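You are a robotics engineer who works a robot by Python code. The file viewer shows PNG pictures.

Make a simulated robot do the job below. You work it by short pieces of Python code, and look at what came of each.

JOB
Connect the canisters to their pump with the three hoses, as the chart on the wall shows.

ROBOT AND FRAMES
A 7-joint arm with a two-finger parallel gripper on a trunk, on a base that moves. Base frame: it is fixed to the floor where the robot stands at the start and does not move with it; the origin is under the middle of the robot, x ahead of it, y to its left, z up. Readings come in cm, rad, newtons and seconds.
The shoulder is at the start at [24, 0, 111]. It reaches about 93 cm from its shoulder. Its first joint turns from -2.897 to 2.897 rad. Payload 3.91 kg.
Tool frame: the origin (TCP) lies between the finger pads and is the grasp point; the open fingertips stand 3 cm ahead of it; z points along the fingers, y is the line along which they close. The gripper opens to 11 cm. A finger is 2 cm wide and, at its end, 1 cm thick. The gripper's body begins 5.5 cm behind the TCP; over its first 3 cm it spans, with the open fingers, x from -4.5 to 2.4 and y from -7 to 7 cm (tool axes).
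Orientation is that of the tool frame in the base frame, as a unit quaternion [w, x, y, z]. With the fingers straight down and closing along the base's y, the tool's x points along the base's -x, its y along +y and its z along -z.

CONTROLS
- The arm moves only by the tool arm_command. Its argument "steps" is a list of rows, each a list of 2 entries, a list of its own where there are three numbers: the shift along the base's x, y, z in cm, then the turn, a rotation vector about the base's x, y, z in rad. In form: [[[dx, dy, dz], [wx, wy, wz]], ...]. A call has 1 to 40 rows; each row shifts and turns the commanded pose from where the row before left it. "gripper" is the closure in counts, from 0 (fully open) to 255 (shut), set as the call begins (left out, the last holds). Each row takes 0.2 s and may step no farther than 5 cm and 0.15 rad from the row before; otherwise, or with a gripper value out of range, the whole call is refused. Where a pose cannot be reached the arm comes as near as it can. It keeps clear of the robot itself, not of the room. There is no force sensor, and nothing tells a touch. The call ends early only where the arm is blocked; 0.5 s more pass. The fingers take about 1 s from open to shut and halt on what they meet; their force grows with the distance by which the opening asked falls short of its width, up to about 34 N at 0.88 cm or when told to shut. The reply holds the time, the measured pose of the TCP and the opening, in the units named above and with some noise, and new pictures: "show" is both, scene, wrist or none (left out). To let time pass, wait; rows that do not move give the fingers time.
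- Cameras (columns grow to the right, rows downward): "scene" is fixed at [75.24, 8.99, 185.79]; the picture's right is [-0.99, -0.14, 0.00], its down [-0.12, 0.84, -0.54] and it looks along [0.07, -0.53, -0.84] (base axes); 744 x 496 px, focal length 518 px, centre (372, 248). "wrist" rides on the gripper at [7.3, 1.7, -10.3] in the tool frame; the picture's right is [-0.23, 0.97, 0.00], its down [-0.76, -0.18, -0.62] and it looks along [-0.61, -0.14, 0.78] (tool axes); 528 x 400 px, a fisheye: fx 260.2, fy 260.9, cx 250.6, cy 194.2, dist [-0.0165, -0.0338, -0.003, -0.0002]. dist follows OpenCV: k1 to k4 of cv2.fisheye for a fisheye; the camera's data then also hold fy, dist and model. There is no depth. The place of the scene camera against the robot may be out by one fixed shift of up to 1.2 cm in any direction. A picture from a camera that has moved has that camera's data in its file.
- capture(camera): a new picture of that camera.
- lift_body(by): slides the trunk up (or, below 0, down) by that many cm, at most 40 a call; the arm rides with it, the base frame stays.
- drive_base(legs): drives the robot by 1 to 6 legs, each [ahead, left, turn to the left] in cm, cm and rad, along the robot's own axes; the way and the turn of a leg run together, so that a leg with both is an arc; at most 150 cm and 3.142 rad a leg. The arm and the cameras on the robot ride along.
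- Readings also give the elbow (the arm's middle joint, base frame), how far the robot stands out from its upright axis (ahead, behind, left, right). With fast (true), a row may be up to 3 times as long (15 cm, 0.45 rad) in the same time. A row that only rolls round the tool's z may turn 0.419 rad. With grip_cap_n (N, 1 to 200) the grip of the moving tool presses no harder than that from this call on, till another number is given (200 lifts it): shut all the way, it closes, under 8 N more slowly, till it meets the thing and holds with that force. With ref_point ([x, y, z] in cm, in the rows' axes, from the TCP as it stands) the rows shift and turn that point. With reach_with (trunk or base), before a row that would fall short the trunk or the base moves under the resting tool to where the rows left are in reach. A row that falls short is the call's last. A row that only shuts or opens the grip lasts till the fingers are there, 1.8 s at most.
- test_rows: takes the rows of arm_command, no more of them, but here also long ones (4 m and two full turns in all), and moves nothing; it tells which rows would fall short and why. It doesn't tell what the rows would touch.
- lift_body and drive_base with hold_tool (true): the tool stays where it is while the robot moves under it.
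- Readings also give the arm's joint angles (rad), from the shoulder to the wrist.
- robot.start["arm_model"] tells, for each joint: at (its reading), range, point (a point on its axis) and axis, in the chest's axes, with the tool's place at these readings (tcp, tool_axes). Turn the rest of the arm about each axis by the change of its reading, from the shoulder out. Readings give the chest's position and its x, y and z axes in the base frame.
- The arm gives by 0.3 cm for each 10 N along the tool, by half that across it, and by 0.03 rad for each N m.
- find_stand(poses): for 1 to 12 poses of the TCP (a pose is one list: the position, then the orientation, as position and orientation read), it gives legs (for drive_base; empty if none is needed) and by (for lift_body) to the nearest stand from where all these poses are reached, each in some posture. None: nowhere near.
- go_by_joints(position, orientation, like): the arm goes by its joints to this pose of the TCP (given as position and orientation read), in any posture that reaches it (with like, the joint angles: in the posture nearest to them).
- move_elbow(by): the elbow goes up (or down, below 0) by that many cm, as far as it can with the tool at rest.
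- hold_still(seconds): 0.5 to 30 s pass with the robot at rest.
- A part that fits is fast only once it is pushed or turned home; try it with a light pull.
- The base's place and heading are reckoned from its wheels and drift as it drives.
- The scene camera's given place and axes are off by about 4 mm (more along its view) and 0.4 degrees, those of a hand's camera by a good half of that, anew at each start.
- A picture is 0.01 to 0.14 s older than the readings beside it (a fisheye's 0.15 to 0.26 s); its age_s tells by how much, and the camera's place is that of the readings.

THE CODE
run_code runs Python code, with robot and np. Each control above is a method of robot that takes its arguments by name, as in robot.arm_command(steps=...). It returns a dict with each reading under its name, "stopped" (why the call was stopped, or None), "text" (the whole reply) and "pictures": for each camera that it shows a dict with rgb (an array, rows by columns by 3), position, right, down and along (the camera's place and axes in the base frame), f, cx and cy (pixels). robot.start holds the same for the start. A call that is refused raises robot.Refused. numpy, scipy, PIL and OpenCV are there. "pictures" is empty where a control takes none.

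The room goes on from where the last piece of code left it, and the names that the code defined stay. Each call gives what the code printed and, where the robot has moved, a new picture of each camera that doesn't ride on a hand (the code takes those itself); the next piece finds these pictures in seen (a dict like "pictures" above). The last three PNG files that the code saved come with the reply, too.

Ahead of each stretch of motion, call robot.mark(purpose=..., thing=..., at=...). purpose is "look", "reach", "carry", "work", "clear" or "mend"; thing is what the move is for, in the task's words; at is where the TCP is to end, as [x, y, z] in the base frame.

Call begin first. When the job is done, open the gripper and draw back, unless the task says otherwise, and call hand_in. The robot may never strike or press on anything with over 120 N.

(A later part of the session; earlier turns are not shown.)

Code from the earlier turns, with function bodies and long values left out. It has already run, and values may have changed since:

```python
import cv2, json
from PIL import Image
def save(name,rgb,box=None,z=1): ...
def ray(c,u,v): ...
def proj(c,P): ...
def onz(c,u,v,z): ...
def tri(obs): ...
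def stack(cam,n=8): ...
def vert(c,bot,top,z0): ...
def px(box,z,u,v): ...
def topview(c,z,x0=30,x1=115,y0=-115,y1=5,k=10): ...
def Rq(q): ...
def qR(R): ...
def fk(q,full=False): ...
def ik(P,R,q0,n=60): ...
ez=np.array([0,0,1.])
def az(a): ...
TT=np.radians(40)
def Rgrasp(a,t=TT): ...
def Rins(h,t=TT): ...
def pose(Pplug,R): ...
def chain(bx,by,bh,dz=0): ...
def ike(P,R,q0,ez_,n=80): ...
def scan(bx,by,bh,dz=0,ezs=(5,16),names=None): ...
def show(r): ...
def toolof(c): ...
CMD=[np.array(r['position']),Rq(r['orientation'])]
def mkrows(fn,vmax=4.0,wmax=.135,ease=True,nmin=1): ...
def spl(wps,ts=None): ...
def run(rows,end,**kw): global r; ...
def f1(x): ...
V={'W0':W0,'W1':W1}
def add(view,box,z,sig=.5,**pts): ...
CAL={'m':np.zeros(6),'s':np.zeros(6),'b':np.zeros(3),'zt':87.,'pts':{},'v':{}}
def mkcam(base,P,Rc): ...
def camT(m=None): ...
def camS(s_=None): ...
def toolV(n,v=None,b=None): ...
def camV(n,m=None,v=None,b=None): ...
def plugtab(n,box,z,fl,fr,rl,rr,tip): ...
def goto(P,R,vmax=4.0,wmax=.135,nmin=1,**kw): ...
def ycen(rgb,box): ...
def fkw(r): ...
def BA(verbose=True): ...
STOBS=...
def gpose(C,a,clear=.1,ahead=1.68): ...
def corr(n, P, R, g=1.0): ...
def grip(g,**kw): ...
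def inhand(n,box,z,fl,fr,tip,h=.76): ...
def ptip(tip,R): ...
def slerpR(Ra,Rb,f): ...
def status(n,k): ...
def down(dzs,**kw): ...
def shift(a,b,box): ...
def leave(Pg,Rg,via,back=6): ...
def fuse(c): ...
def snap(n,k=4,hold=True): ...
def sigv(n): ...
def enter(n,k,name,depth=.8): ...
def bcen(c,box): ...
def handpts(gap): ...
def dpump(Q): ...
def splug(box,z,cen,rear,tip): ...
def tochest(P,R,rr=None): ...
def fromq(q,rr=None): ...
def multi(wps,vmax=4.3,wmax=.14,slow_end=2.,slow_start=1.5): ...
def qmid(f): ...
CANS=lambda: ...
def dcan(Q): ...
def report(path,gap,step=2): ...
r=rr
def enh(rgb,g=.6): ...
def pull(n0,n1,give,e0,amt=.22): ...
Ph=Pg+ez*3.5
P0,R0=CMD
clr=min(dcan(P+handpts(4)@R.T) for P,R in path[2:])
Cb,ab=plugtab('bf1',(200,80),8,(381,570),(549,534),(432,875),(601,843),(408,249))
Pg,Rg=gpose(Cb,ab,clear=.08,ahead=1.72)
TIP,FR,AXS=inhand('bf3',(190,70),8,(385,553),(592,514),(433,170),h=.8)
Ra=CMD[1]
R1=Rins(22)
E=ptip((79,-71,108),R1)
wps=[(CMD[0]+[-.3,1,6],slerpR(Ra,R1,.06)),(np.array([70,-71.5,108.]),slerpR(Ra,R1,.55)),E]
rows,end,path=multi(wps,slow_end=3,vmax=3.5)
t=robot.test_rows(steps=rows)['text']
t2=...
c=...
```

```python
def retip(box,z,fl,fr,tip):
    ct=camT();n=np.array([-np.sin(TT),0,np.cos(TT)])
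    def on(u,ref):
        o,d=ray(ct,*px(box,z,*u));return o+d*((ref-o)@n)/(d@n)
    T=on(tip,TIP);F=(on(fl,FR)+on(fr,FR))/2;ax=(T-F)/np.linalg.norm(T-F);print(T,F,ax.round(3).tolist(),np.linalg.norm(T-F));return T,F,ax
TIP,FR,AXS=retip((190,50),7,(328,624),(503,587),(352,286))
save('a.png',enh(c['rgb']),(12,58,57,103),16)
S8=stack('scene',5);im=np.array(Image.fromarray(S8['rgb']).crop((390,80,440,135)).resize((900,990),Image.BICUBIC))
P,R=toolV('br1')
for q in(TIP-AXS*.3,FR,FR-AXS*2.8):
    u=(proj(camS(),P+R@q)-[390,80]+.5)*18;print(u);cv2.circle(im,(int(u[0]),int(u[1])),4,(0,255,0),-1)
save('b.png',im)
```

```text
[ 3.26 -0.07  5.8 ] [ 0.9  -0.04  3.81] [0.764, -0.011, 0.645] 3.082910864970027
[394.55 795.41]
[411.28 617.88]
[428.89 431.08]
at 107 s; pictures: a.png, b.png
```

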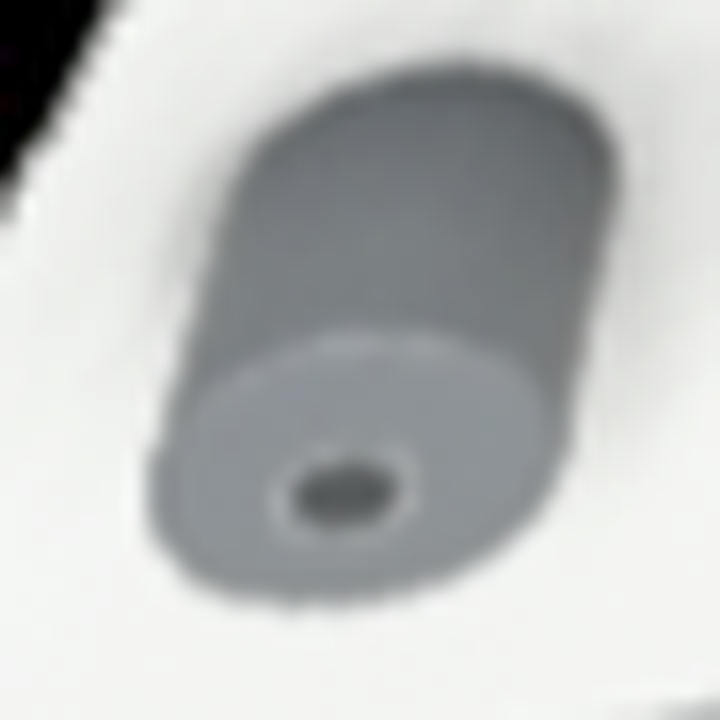

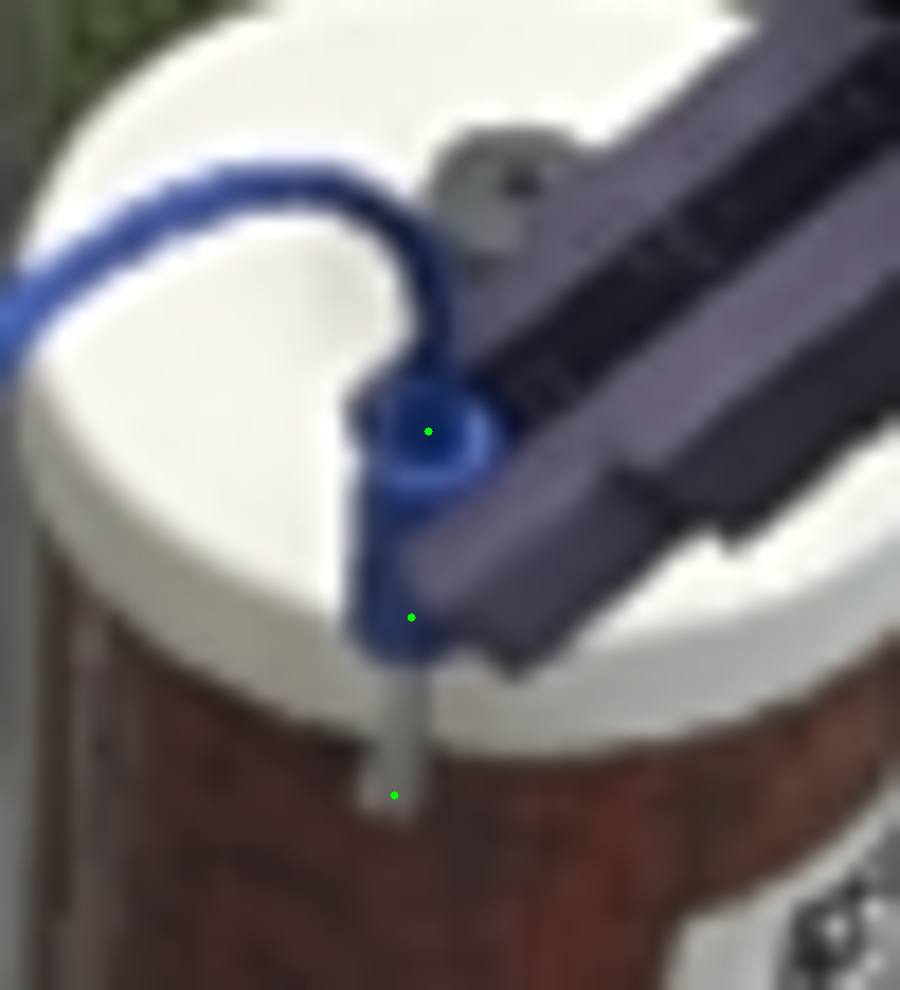

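```python
TIP=FR+AXS*3.02
add('br1',(12,58),16,.25,BEANS=(344,495))
BA(['RICE','BEANS'])
K=CAL['pts']['RICE'];R1=Rins(22)
wps=[(ptip(K+[-3.5,-1,3.2],R1)[0],R1),ptip(K+[0,-.05,1.25],R1)]
rows,end,path=multi(wps);t=robot.test_rows(steps=rows)['text'];print(len(rows),t)
def hoverlook(n,k):
    c=snap(n);status(n,k);save('a.png',enh(c['rgb']),(195,40,295,150),10)
    print((proj(camV(n),CAL['pts'][k])-[195,40]+.5)*10,(proj(camT(),TIP)-[195,40]+.5)*10)
    S=stack('scene',5);u=proj(camS(),CAL['pts'][k]).round().astype(int);box=(int(u[0])-28,int(u[1])-42,int(u[0])+32,int(u[1])+18);save('b.png',S['rgb'],box,16);print(box)
    P,R=toolV(n);print([(proj(camS(),q)-box[:2]+.5)*16 for q in(P+R@(TIP-AXS*1.15),P+R@FR,CAL['pts'][k])]);return box
if t.startswith('every'):
    run(rows,end);box=hoverlook('br2','RICE')
```

```text
mount [0.2511, -0.0888, 0.0508, -0.0001, -0.0032, 0.001] scene [0.407, 0.3656, 0.2122, 0.0012, -0.0025, 0.0029] b [0.003, 0.613, 0.001] zt 86.00 +- 0.07 rms 0.57
RICE [ 88.82 -68.82 104.59] [0.08 0.06 0.05] [('S', [-0.1, 0.2]), ('rl1', [-0.0, -0.1])]
BEANS [ 78.55 -86.14 104.59] [0.09 0.1  0.06] [('S', [0.1, 0.0]), ('yc1', [0.4, 1.3]), ('br1', [0.0, -0.0])]
views {'rb1': [0.009, 0.068, -0.045, 0.0, 0.0, 0.0], 'rn1': [-0.022, -0.063, 0.008, -0.0, 0.0, 0.0], 'yn1': [0.066, -0.418, -0.048, -0.009, 0.001, -0.021]}
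6 every row is in reach
stopped None t 108.7 pos [ 86.72 -69.62 112.01] err [0.1  0.06 0.01] rot err [-0.007, 0.001, 0.002] gap 1.42 q [-0.417, 2.005, 1.651, 1.545, 1.984, 1.709, 1.365] elbow [63.51, -40.15, 125.9] chest [21.16, -36.43, 111.06]
br2 tool [ 86.74 -69.66 112.02] vs cmd [0.12 0.02 0.02] [-0.0063, -0.0007, 0.0011]
tip-socket: depth 0.089 side -0.104 up 1.267 axis [0.008, -0.015, -1.0]
[437.28 338.82] [454.56 517.18]
(335, 98, 395, 158)
[array([449.22, 540.8 ]), array([447.44, 437.97]), array([460.22, 674.84])]
at 109 s; pictures: scene, a.png, b.png
```

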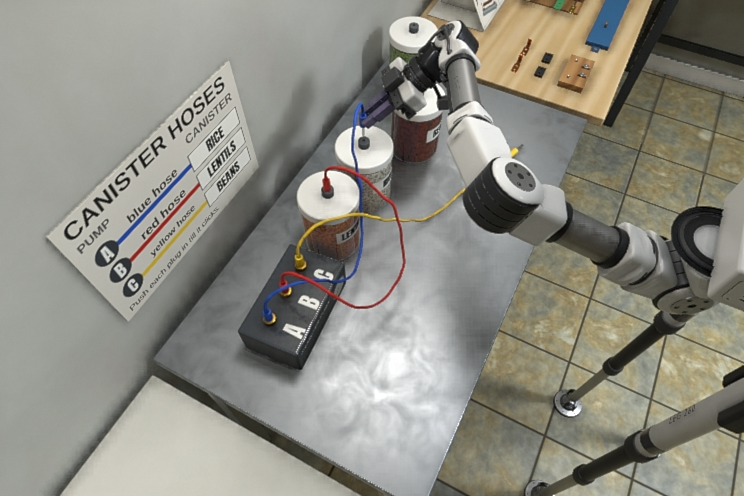

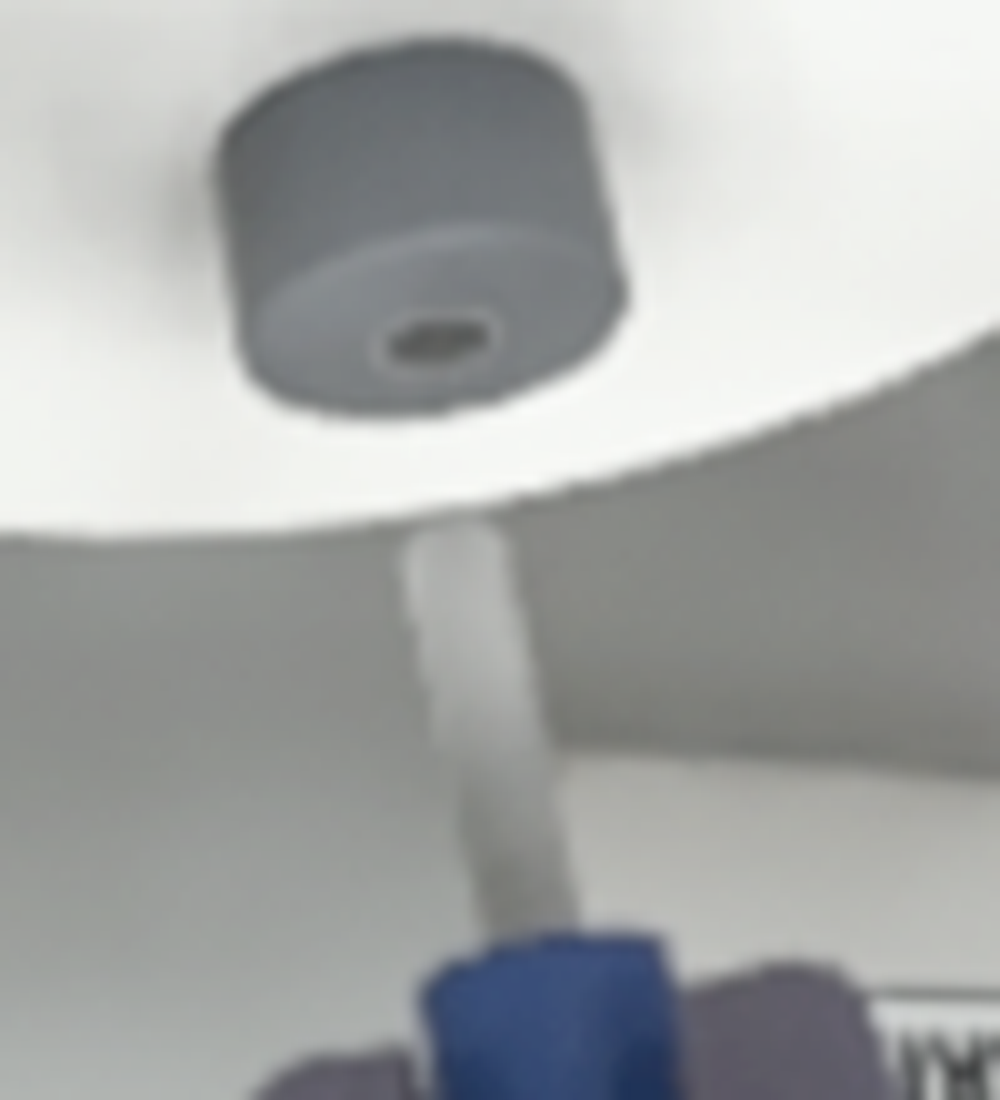

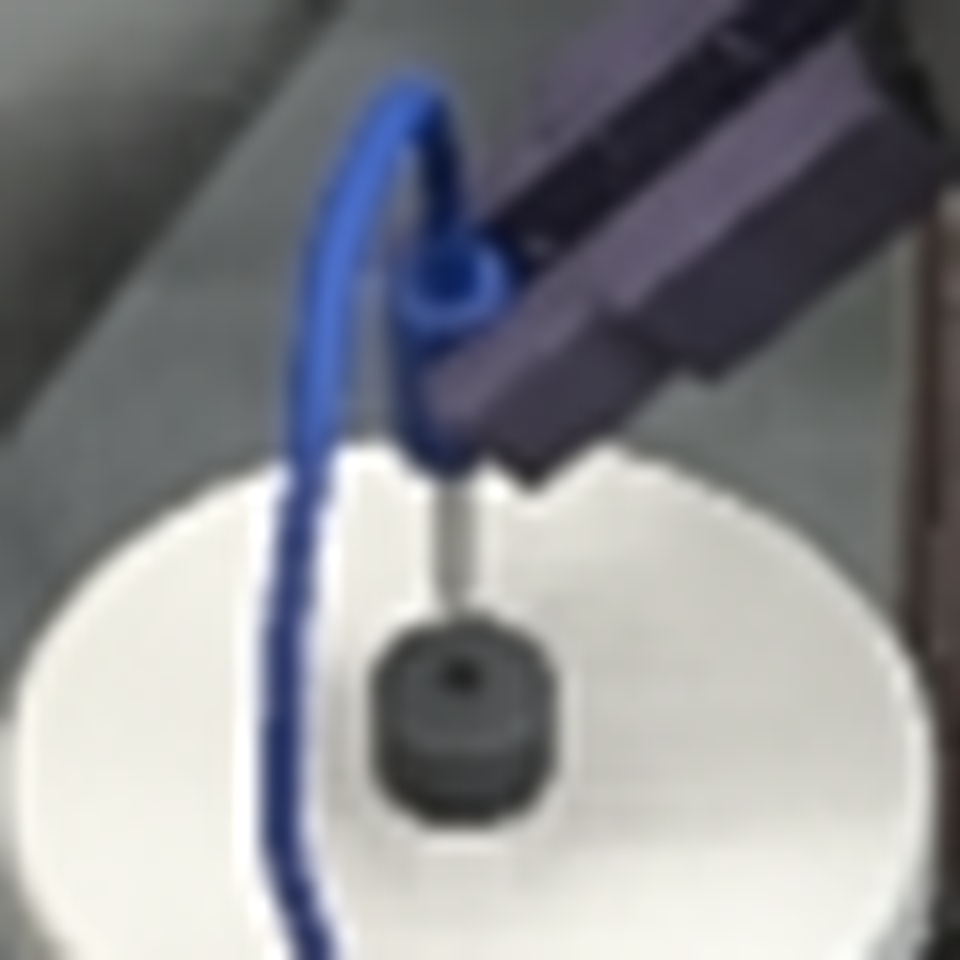

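```python
TIP=TIP+np.array([0,-.025,0])
add('br2',(195,40),10,.2,RICE=(437,342));add('S',box,16,.3,RICE=(460,676))
for i in range(3): STOBS.append(('br2',TIP-AXS*1.15,np.array(px(box,16,453,541))))
BA(['RICE'])
robot.mark(purpose='work',thing='blue hose plug into the RICE socket',at=(CMD[0]-ez*4.2).round(1).tolist())
e0,give=enter('br2','RICE','br3');save('a.png',enh(V['br3']['rgb']),(205,65,295,165),7)
if give<.25:
    down([.5,.6,.6,.5,.4,.35,.25])
    c=snap('br4');status('br4','RICE');give=(c['P']-CMD[0]-e0)[2];print('give',give);save('b.png',enh(c['rgb']),(205,90,305,200),10)
```

```text
mount [0.2509, -0.0885, 0.0525, -0.0001, -0.0032, 0.0009] scene [0.4094, 0.3687, 0.2139, 0.0011, -0.0024, 0.0031] b [0.002, 0.607, 0.001] zt 86.00 +- 0.07 rms 0.56
RICE [ 88.84 -68.82 104.59] [0.06 0.04 0.05] [('S', [-0.1, 0.2]), ('rl1', [-0.0, -0.0]), ('br2', [-0.0, -0.0]), ('S', [0.0, -0.0])]
views {'rb1': [0.01, 0.07, -0.045, 0.0, 0.0, 0.0], 'rn1': [-0.023, -0.065, 0.008, -0.0, 0.0, 0.0], 'yn1': [0.065, -0.42, -0.048, -0.009, 0.001, -0.021]}
tip-socket: depth 0.059 side -0.121 up 1.260 axis [0.008, -0.015, -1.0]
stopped None t 110.4 pos [ 86.5  -69.57 109.92] err [-0.02  0.02 -0.02] rot err [-0.007, 0.001, 0.002] gap 1.41 q [-0.422, 1.967, 1.662, 1.574, 2.019, 1.709, 1.332] elbow [64.23, -40.01, 124.82] chest [21.27, -36.33, 111.13]
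br3 tool [ 86.57 -69.59 109.86] vs cmd [ 0.05  0.   -0.08] [-0.0059, -0.0008, 0.001]
tip-socket: depth -0.056 side 0.002 up -0.890 axis [0.008, -0.015, -1.0]
give -0.09060254649345723
stopped None t 112.5 pos [ 86.48 -69.55 107.65] err [-0.04  0.04  0.91] rot err [-0.003, -0.026, 0.001] gap 1.41 q [-0.415, 1.943, 1.7, 1.6, 2.061, 1.695, 1.283] elbow [64.43, -40.24, 124.07] chest [21.06, -36.37, 111.17]
br4 tool [ 86.5  -69.67 107.63] vs cmd [-0.02 -0.08  0.89] [-0.0017, -0.0287, -0.0015]
tip-socket: depth 0.024 side -0.089 up -3.057 axis [0.036, -0.011, -0.999]
give 0.8745064061237997
at 113 s; pictures: scene, a.png, b.png
```

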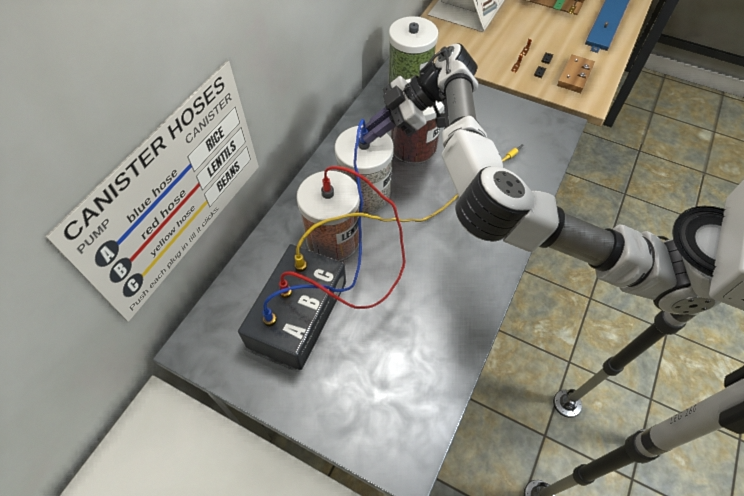

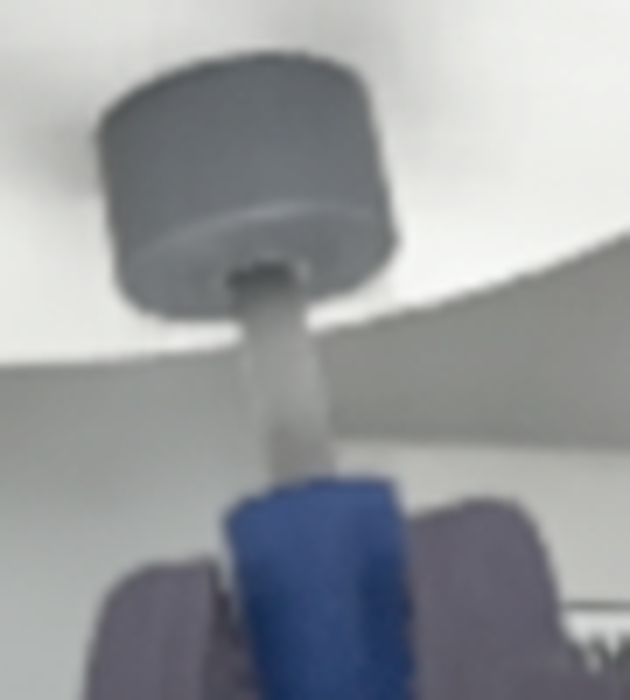

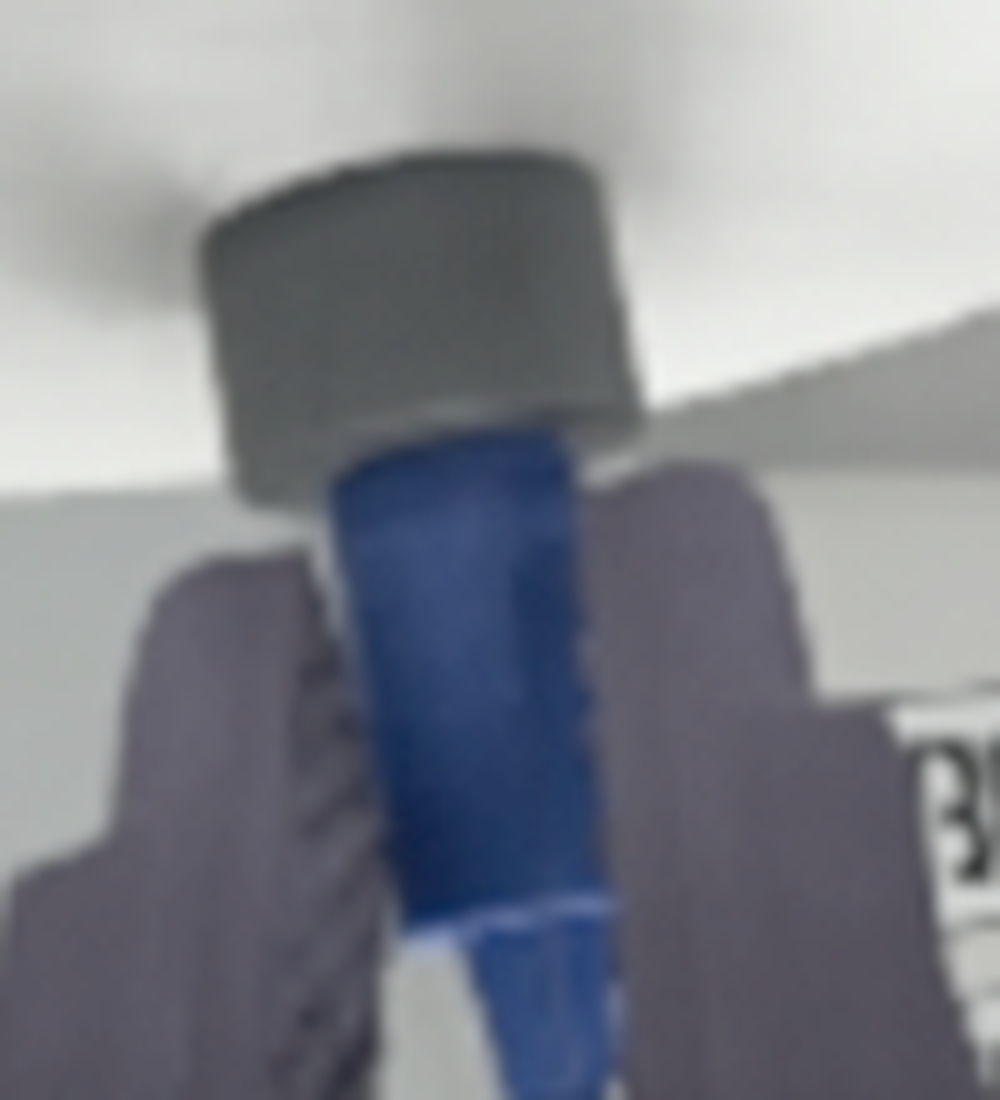

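```python
c=pull('br4','br5',.9,e0);save('a.png',enh(c['rgb']),(205,90,305,200),7)
S9=stack('scene',5);save('b.png',S9['rgb'],(420,130,540,210),9)
```

```text
stopped None t 113.8 pos [ 86.51 -69.63 107.65] err [-0.01 -0.04 -0.21] rot err [-0.003, -0.005, 0.0] gap 1.42 q [-0.417, 1.946, 1.693, 1.593, 2.04, 1.693, 1.297] elbow [64.57, -40.17, 124.11] chest [21.32, -36.4, 111.16]
br5 tool [ 86.48 -69.62 107.67] vs cmd [-0.04 -0.03 -0.2 ] [-0.0032, -0.0042, -0.0003]
pull give -0.20898748918092735 socket shift px (array([ 0.04, -0.24], dtype=float32), 1.0) plug shift (array([-0.02, -0.06], dtype=float32), 1.0)
at 114 s; pictures: scene, a.png, b.png
```

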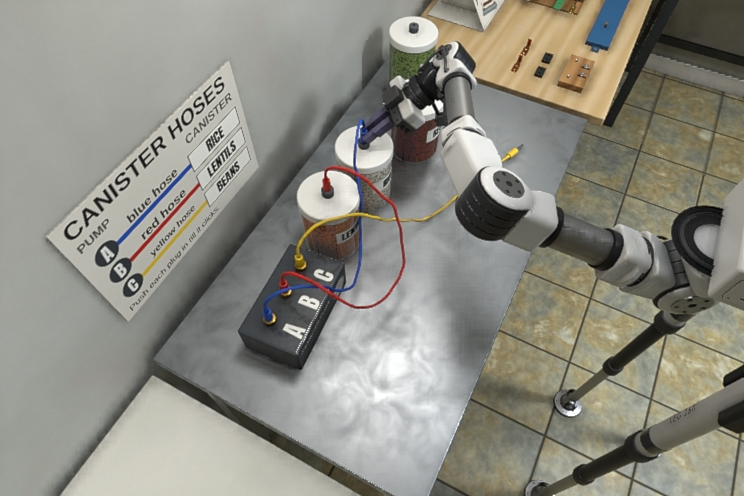

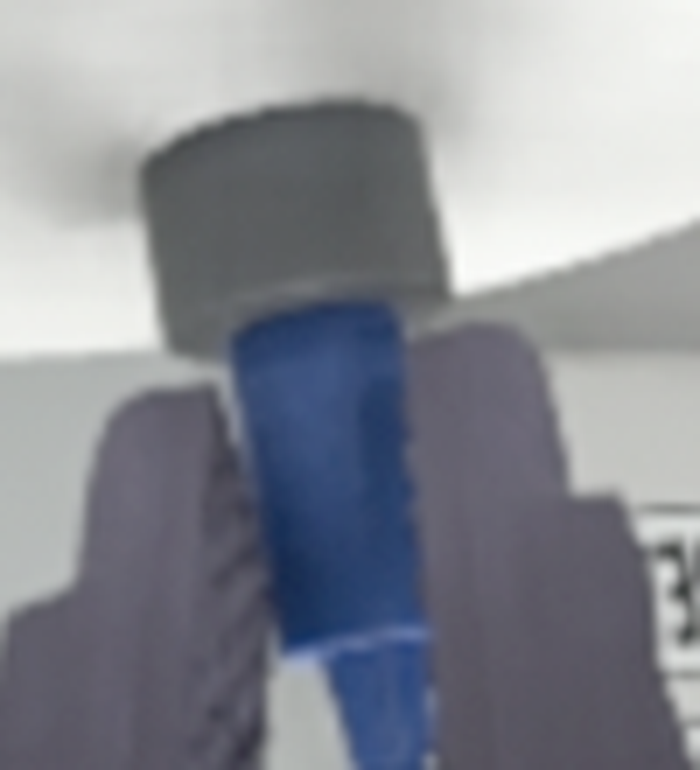

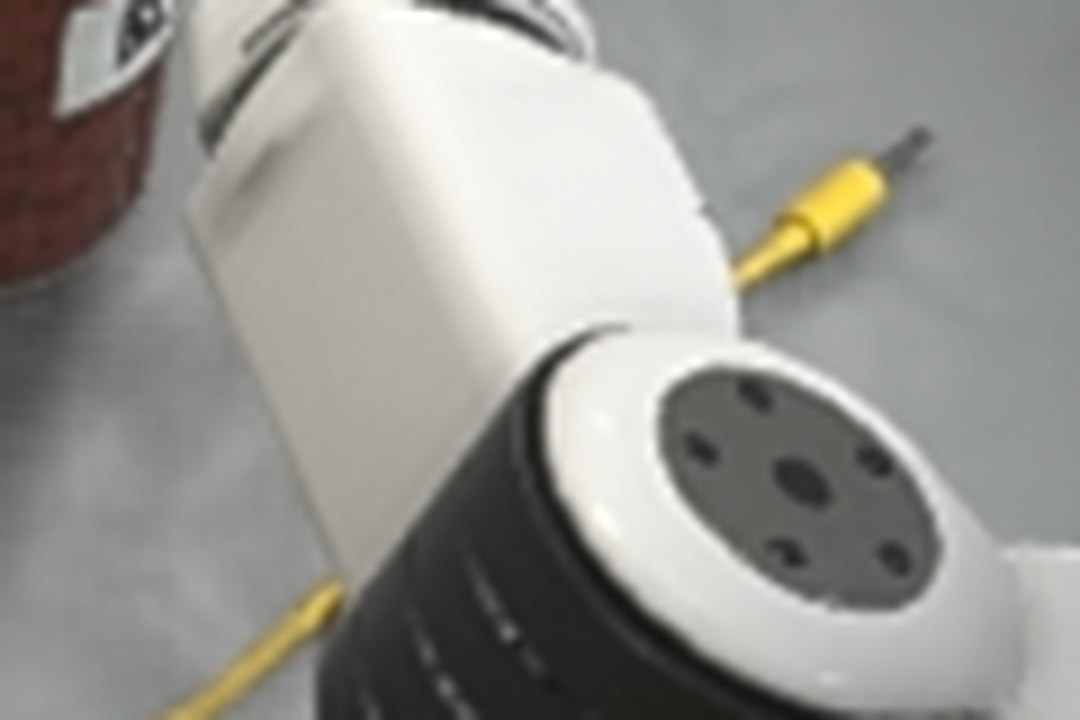

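```python
Cy,ay=splug((420,130),9,(833,205),(795,236),(930,130))
Pg,Rg=gpose(Cy,ay,clear=.1,ahead=1.76);Ph=Pg+ez*3.5
P0,R0=CMD
wps=[(P0-R0[:,2]*6,R0),(np.array([70,-75.5,111]),slerpR(R0,Rg,.33)),(np.array([58.5,-82,103]),slerpR(R0,Rg,.78)),(Ph,Rg)]
rows,end,path=multi(wps,slow_end=3);t=robot.test_rows(steps=rows)['text'];print(len(rows),t)
clr=min(dcan(P+handpts(4)@R.T) for P,R in path[2:]);print(clr)
q=np.array(r['joint angles']);el=[]
for P,R in path+[(Pg,Rg)]:
    q,e=ik(*tochest(P,R),q);el.append(round(float(fk(q,True)[2][3][2]+111.1),1))
print('elbow z',el)
if t.startswith('every') and clr>2 and min(el)>95:
    robot.mark(purpose='clear',thing='blue hose plug in the RICE socket',at=wps[0][0].round(1).tolist())
    grip(162)
    robot.mark(purpose='reach',thing='yellow hose, canister end',at=Pg.round(1).tolist())
    run(rows,end)
    c=snap('yf1');save('a.png',c['rgb'],(200,80,330,210),8)
```

```text
[ 53.19 -86.81  86.8 ] -129.550015332364 4.333301504752946
16 every row is in reach
6.09947879321207
elbow z [124.7, 125.9, 126.2, 125.5, 124.7, 123.6, 122.4, 120.8, 118.7, 116.3, 113.5, 110.2, 106.3, 102.8, 100.4, 98.7, 96.8]
stopped None t 115.1 pos [ 86.33 -69.52 107.87] err [-0.19  0.07  0.01] rot err [-0.006, 0.003, -0.002] gap 4.03 q [-0.419, 1.946, 1.688, 1.592, 2.032, 1.696, 1.302] elbow [64.85, -40.05, 123.95] chest [21.3, -36.4, 111.19]
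stopped None t 118.8 pos [ 54.42 -85.38  92.7 ] err [0.11 0.07 0.16] rot err [0.001, -0.005, 0.004] gap 4.03 q [-0.419, 1.276, 1.417, 1.887, 1.47, 1.194, 0.538] elbow [65.41, -40.04, 100.57] chest [21.3, -36.4, 110.97]
yf1 tool [ 54.42 -85.59  92.76] vs cmd [ 0.11 -0.13  0.22] [0.0004, -0.0042, 0.0025]
at 119 s; pictures: scene, a.png
```

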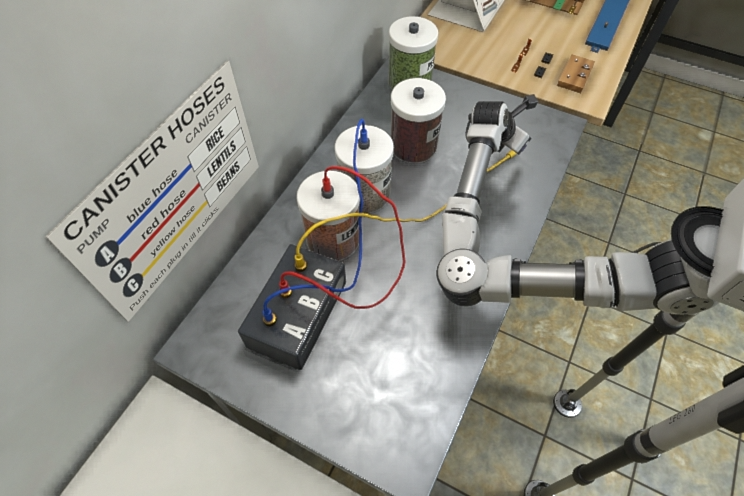

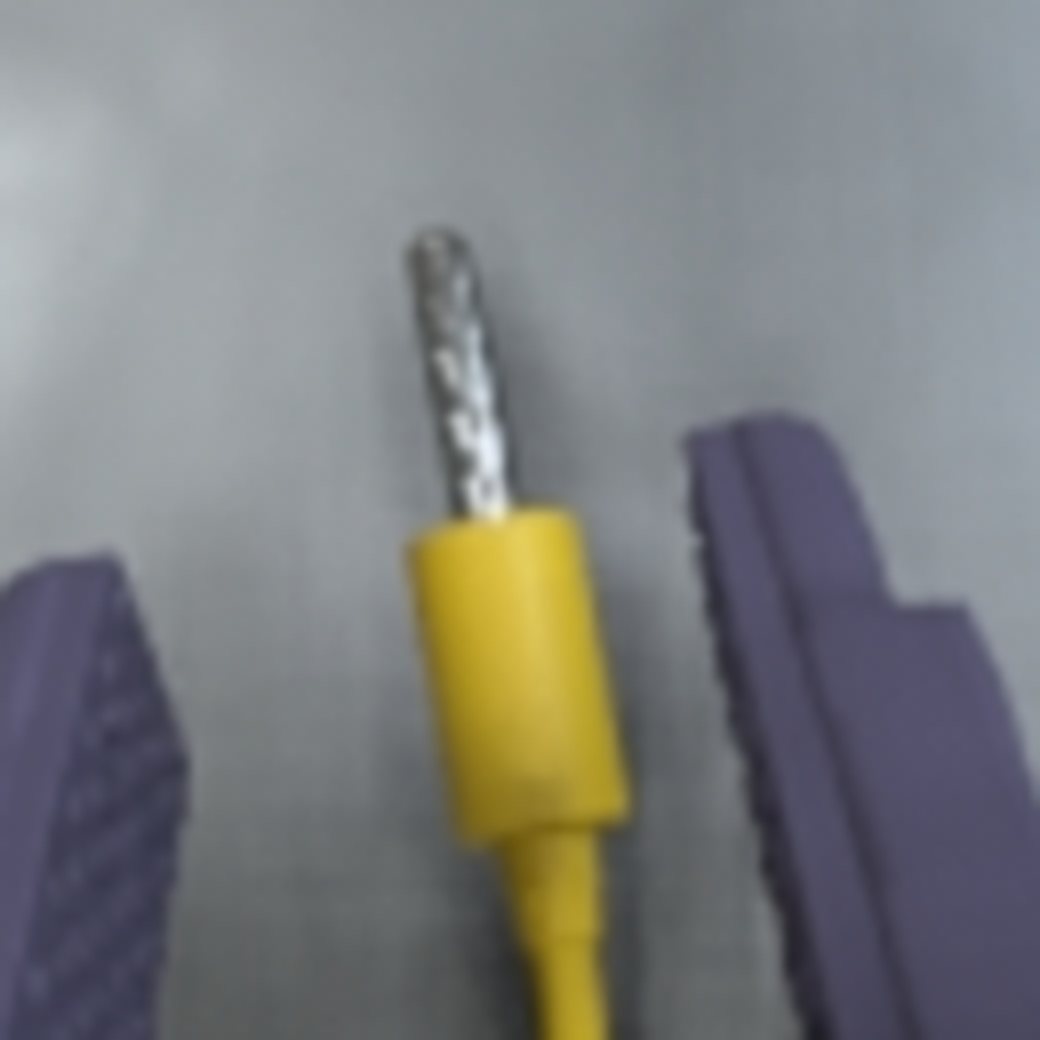

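```python
Cy,ay=plugtab('yf1',(200,80),8,(406,541),(576,507),(461,846),(631,812),(433,228))
Pg,Rg=gpose(Cy,ay,clear=.06,ahead=1.76)
goto(Pg-[.08,-.08,.1],Rg,vmax=1.5)
c=snap('yf2');print(c['P']-Pg);save('a.png',c['rgb'],(190,70,330,220),5)
if abs(c['P'][2]-Pg[2])<.15:
    grip(255)
    c=snap('yf3',hold=False);save('b.png',c['rgb'],(190,70,330,220),8)
```

```text
centre [ 53.04 -86.81  86.7 ] az -129.5 (body -129.7) len 2.85 pin 2.96 dia 1.60 1.57
stopped None t 120.5 pos [ 54.2  -85.31  88.97] err [0.12 0.06 0.07] rot err [-0.001, -0.003, 0.001] gap 3.99 q [-0.438, 1.225, 1.484, 1.89, 1.524, 1.152, 0.564] elbow [65.01, -39.24, 99.15] chest [21.3, -36.39, 110.98]
yf2 tool [ 54.12 -85.34  89.02] vs cmd [0.04 0.04 0.12] [-0.0006, -0.0034, 0.0026]
[-0.04  0.12  0.02]
stopped None t 121.9 pos [ 54.06 -85.16  88.92] err [-0.02  0.21  0.02] rot err [0.002, -0.002, 0.002] gap 1.44 q [-0.438, 1.225, 1.484, 1.89, 1.52, 1.152, 0.565] elbow [64.82, -39.39, 98.86] chest [21.29, -36.38, 110.97]
yf3 tool [ 54.02 -85.22  88.92] vs cmd [-0.06  0.15  0.02] [0.0013, -0.0021, 0.0017]
at 122 s; pictures: scene, a.png, b.png
```

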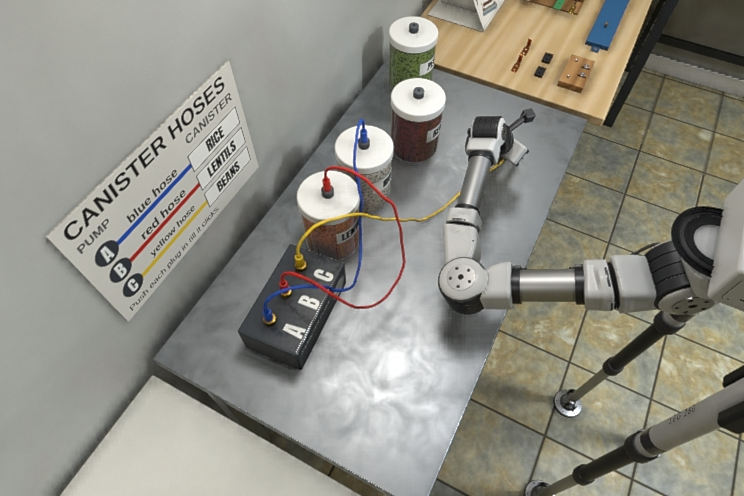

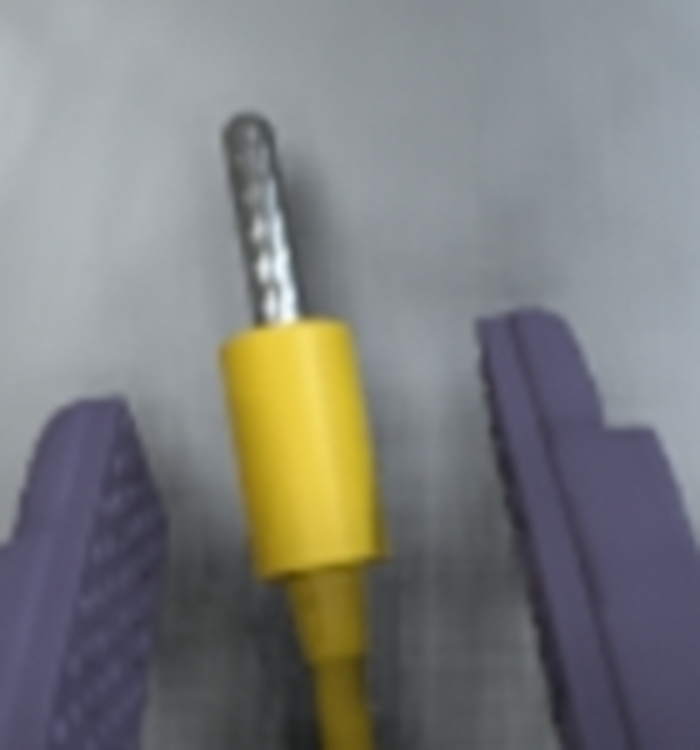

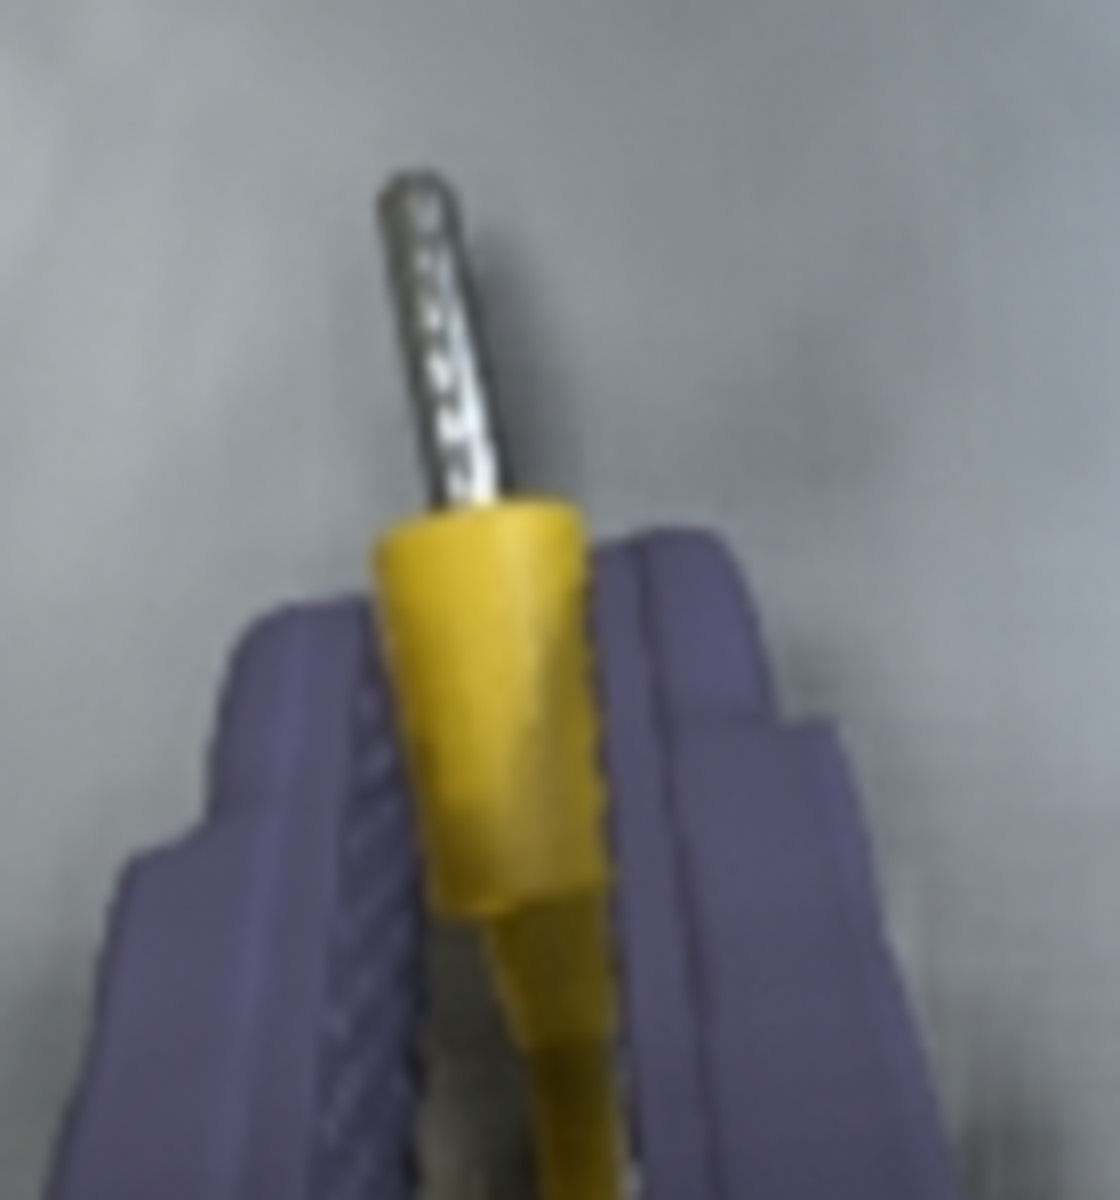

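```python
V['yf3']['P'][2]=88.96
TIP,FR,AXS=inhand('yf3',(190,70),8,(372,547),(583,505),(412,167),h=.8)
Ra=CMD[1];R1=Rins(12);K=CAL['pts']['BEANS']
wps=[(CMD[0]+[1.8,2.2,6],slerpR(Ra,R1,.06)),(np.array([63,-81,107.]),slerpR(Ra,R1,.55)),(ptip(K+[-5,1,3.2],R1)[0],R1),ptip(K+[0,0,1.25],R1)]
rows,end,path=multi(wps,vmax=3.6);t=robot.test_rows(steps=rows)['text'];print(len(rows),t);report(path,1.5,3)
print('tip clearance',[round(float(dcan((P+R@TIP)[None])),1) for P,R in path])
print('span',[round(float(np.linalg.norm(P+R@(FR-AXS*3)-CAL['pts']['C']-ez*4)),1) for P,R in path])
t2=robot.test_rows(steps=rows+[[[0,0,-5.3],[0,0,0]]])['text'];print(t2)
if t.startswith('every') and t2.startswith('every') and min(dcan((P+R@TIP)[None]) for P,R in path)>1.1:
    robot.mark(purpose='carry',thing='yellow hose to the BEANS canister',at=end[0].round(1).tolist())
    run(rows,end);box=hoverlook('yb1','BEANS');save('c.png',V['yb1']['rgb'],None,2)
```

```text
tip [3.3  0.02 5.57] front [1.02 0.01 3.67] axis [0.77 0.01 0.64] pin 2.974854343371466 dia 1.5949322331263425
18 every row is in reach
[ 54.52 -84.73  90.53] z [-0.4  -0.49 -0.78] cam [ 53.68 -82.96 103.1 ] pump 37.1 can 8.2 table 1.6
[ 57.74 -82.21  99.03] z [-0.26 -0.35 -0.9 ] cam [ 54.38 -81.86 111.29] pump 41.4 can 7.8 table 9.8
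[ 60.85 -81.2  104.28] z [ 0.02 -0.15 -0.99] cam [ 53.67 -82.45 114.7 ] pump 44.1 can 9.6 table 15.0
[ 64.35 -81.32 108.73] z [ 0.34  0.02 -0.94] cam [ 54.04 -83.23 115.93] pump 44.3 can 6.7 table 19.4
[ 67.38 -83.42 112.34] z [ 0.63  0.13 -0.77] cam [ 55.14 -84.93 115.46] pump 45.3 can 7.1 table 23.3
[ 73.98 -86.19 113.12] z [ 0.75  0.16 -0.64] cam [ 61.33 -87.14 114.17] pump 45.7 can 6.0 table 24.4
[ 76.47 -86.62 111.94] z [ 0.75  0.16 -0.64] cam [ 63.83 -87.57 113.  ] pump 45.0 can 4.7 table 23.3
tip clearance [21.6, 20.8, 19.4, 17.9, 16.6, 15.3, 13.9, 12.4, 10.7, 9.0, 7.5, 6.0, 4.8, 4.3, 4.6, 2.7, 1.7, 1.2]
span [62.2, 60.4, 58.5, 56.7, 55.3, 54.1, 53.1, 52.2, 51.3, 50.9, 51.0, 51.2, 51.5, 51.9, 51.6, 50.9, 50.3, 49.9]
every row is in reach
stopped None t 126.0 pos [ 76.35 -86.5  111.83] err [-0.12  0.12 -0.11] rot err [-0.002, -0.002, -0.001] gap 1.44 q [0.005, 2.028, 1.763, 1.374, 1.925, 1.728, 1.323] elbow [60.44, -53.58, 126.4] chest [21.31, -36.4, 111.02]
yb1 tool [ 76.38 -86.51 111.77] vs cmd [-0.09  0.12 -0.17] [-0.0038, -0.0008, 0.0005]
tip-socket: depth -0.064 side 0.110 up 1.078 axis [-0.003, 0.001, -1.0]
[423.05 370.92] [465.   508.75]
(390, 48, 450, 108)
[array([479.58, 557.38]), array([489.  , 452.36]), array([462.93, 676.91])]
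at 126 s; pictures: scene, a.png, b.png, c.png
```

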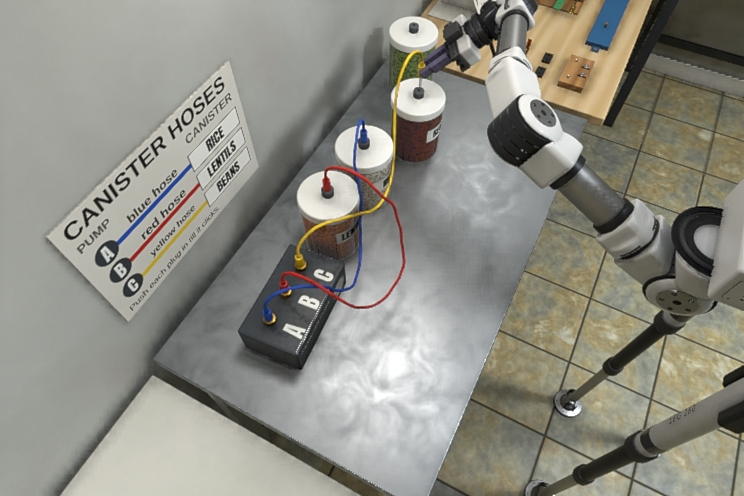

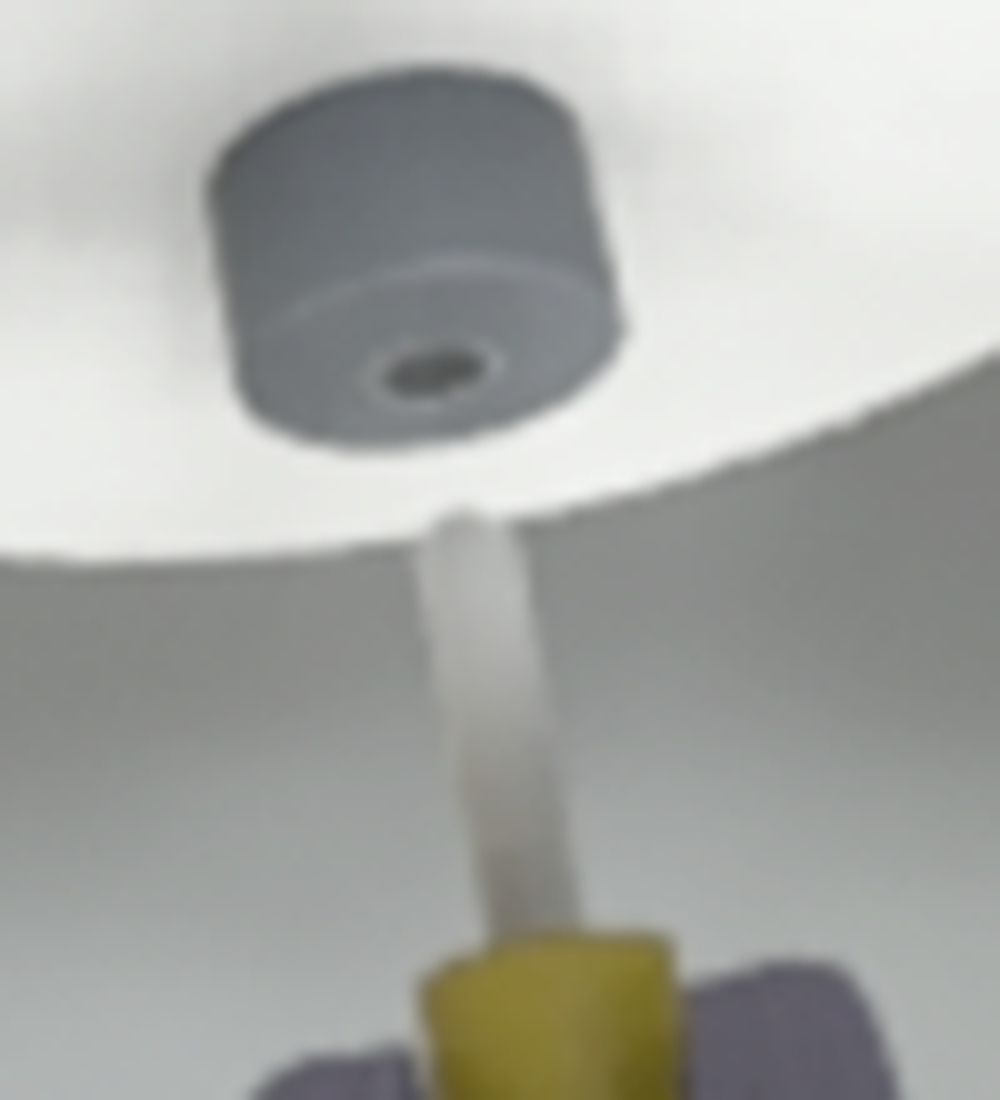

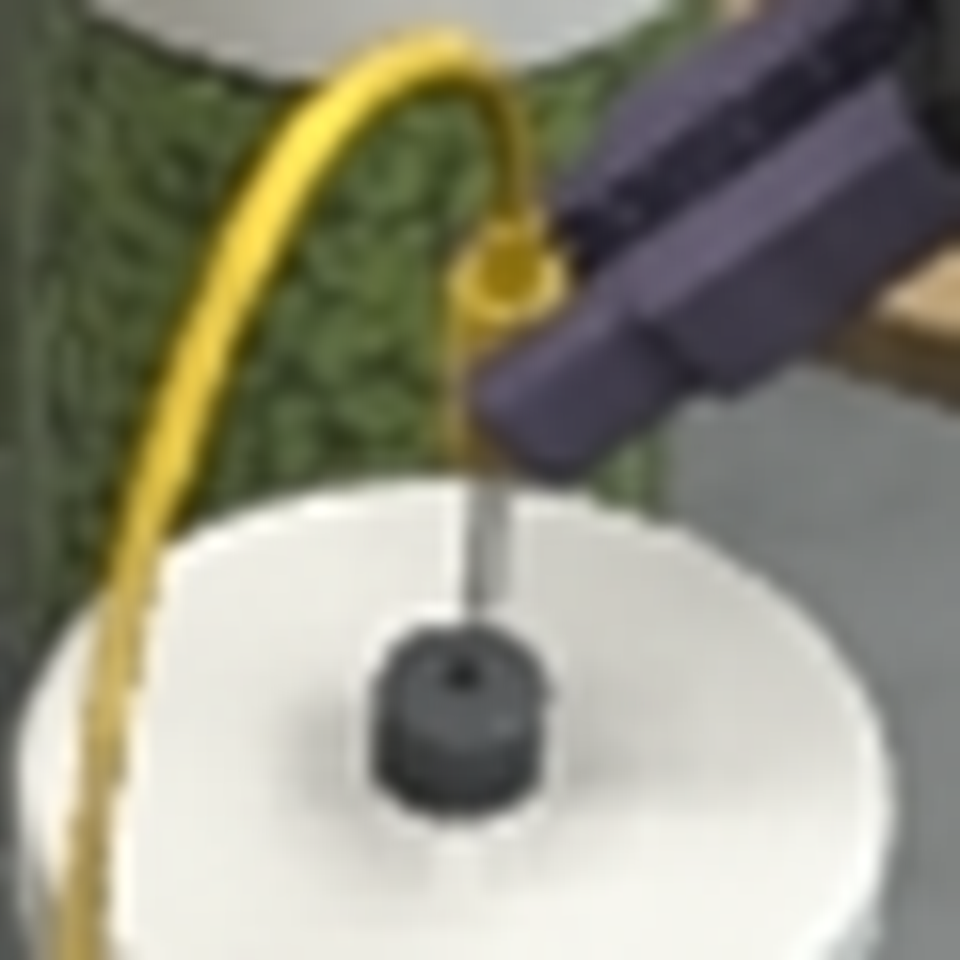

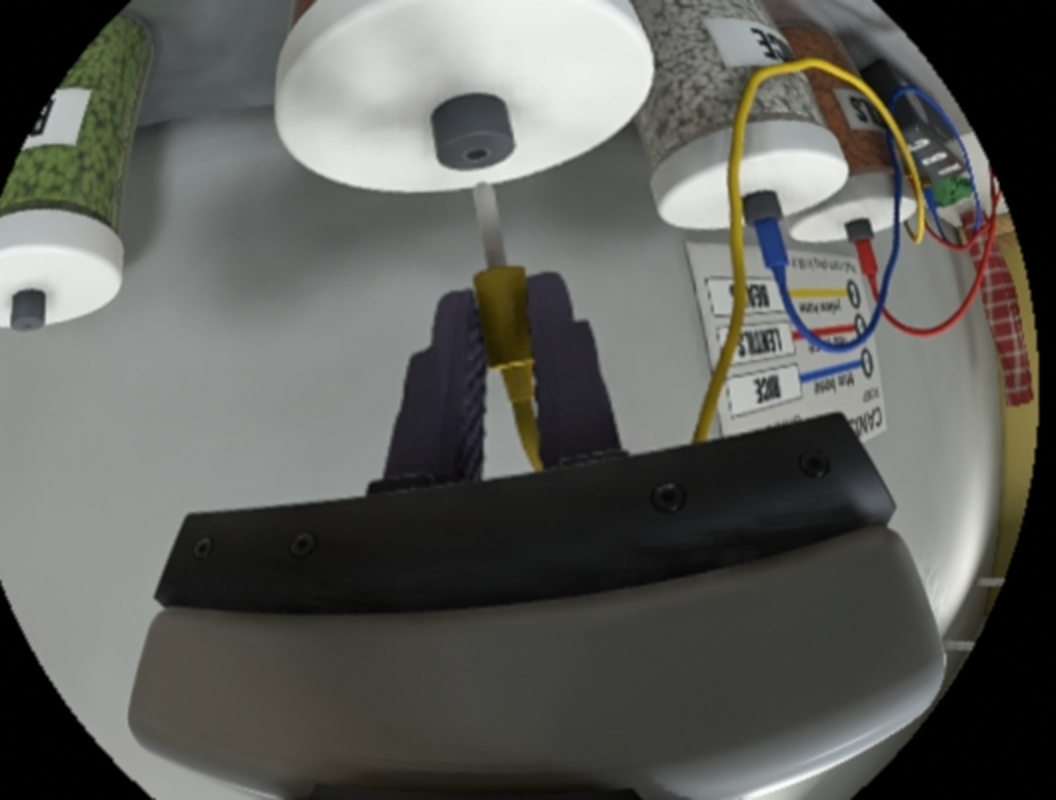

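```python
add('yb1',(195,40),10,.2,BEANS=(433,373));add('S',box,16,.3,BEANS=(461,676))
for i in range(3): STOBS.append(('yb1',TIP-AXS*1.15,np.array(px(box,16,485,557))))
BA(['BEANS'])
robot.mark(purpose='work',thing='yellow hose plug into the BEANS socket',at=(CMD[0]-ez*4.1).round(1).tolist())
e0,give=enter('yb1','BEANS','yb2');save('a.png',enh(V['yb2']['rgb']),(205,65,295,165),7)
if give<.25:
    down([.5,.6,.6,.5,.4,.35,.25])
    c=snap('yb3');status('yb3','BEANS');give=(c['P']-CMD[0]-e0)[2];print('give',give);save('b.png',enh(c['rgb']),(205,90,305,200),10)
```

```text
mount [0.2463, -0.0938, 0.0672, -0.0002, -0.0035, 0.0007] scene [0.4068, 0.3058, 0.2423, 0.0017, -0.0024, 0.0033] b [-0.01, 0.589, 0.001] zt 85.99 +- 0.07 rms 0.54
BEANS [ 78.58 -86.11 104.59] [0.06 0.05 0.04] [('S', [0.1, 0.0]), ('yc1', [0.4, 1.3]), ('br1', [0.0, 0.0]), ('yb1', [-0.0, 0.0]), ('S', [0.1, 0.1])]
views {'rb1': [0.009, 0.072, -0.045, 0.0, 0.0, 0.0], 'rn1': [-0.024, -0.07, 0.008, -0.0, 0.0, 0.0], 'yn1': [0.061, -0.423, -0.049, -0.009, 0.001, -0.021]}
tip-socket: depth -0.110 side 0.056 up 1.064 axis [-0.003, 0.001, -1.0]
stopped None t 127.7 pos [ 76.43 -86.64 110.02] err [-0.16  0.01 -0.06] rot err [-0.003, -0.0, 0.001] gap 1.44 q [0.003, 2.007, 1.78, 1.389, 1.939, 1.714, 1.297] elbow [60.97, -53.68, 125.42] chest [21.31, -36.4, 111.02]
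yb2 tool [ 76.48 -86.61 109.99] vs cmd [-0.11  0.05 -0.09] [-0.0034, -0.0009, 0.0003]
tip-socket: depth -0.009 side -0.044 up -0.711 axis [-0.003, 0.001, -1.0]
give 0.08896243050756425
stopped None t 129.8 pos [ 76.41 -86.43 107.72] err [-0.18  0.22  0.84] rot err [-0.007, -0.011, 0.001] gap 1.44 q [0.005, 1.977, 1.806, 1.415, 1.967, 1.698, 1.251] elbow [60.95, -53.62, 124.25] chest [21.19, -36.37, 110.94]
yb3 tool [ 76.39 -86.57 107.65] vs cmd [-0.2   0.09  0.77] [-0.0063, -0.014, -0.0001]
tip-socket: depth -0.014 side -0.020 up -3.026 axis [0.011, -0.002, -1.0]
give 0.9464984619116876
at 130 s; pictures: scene, a.png, b.png
```

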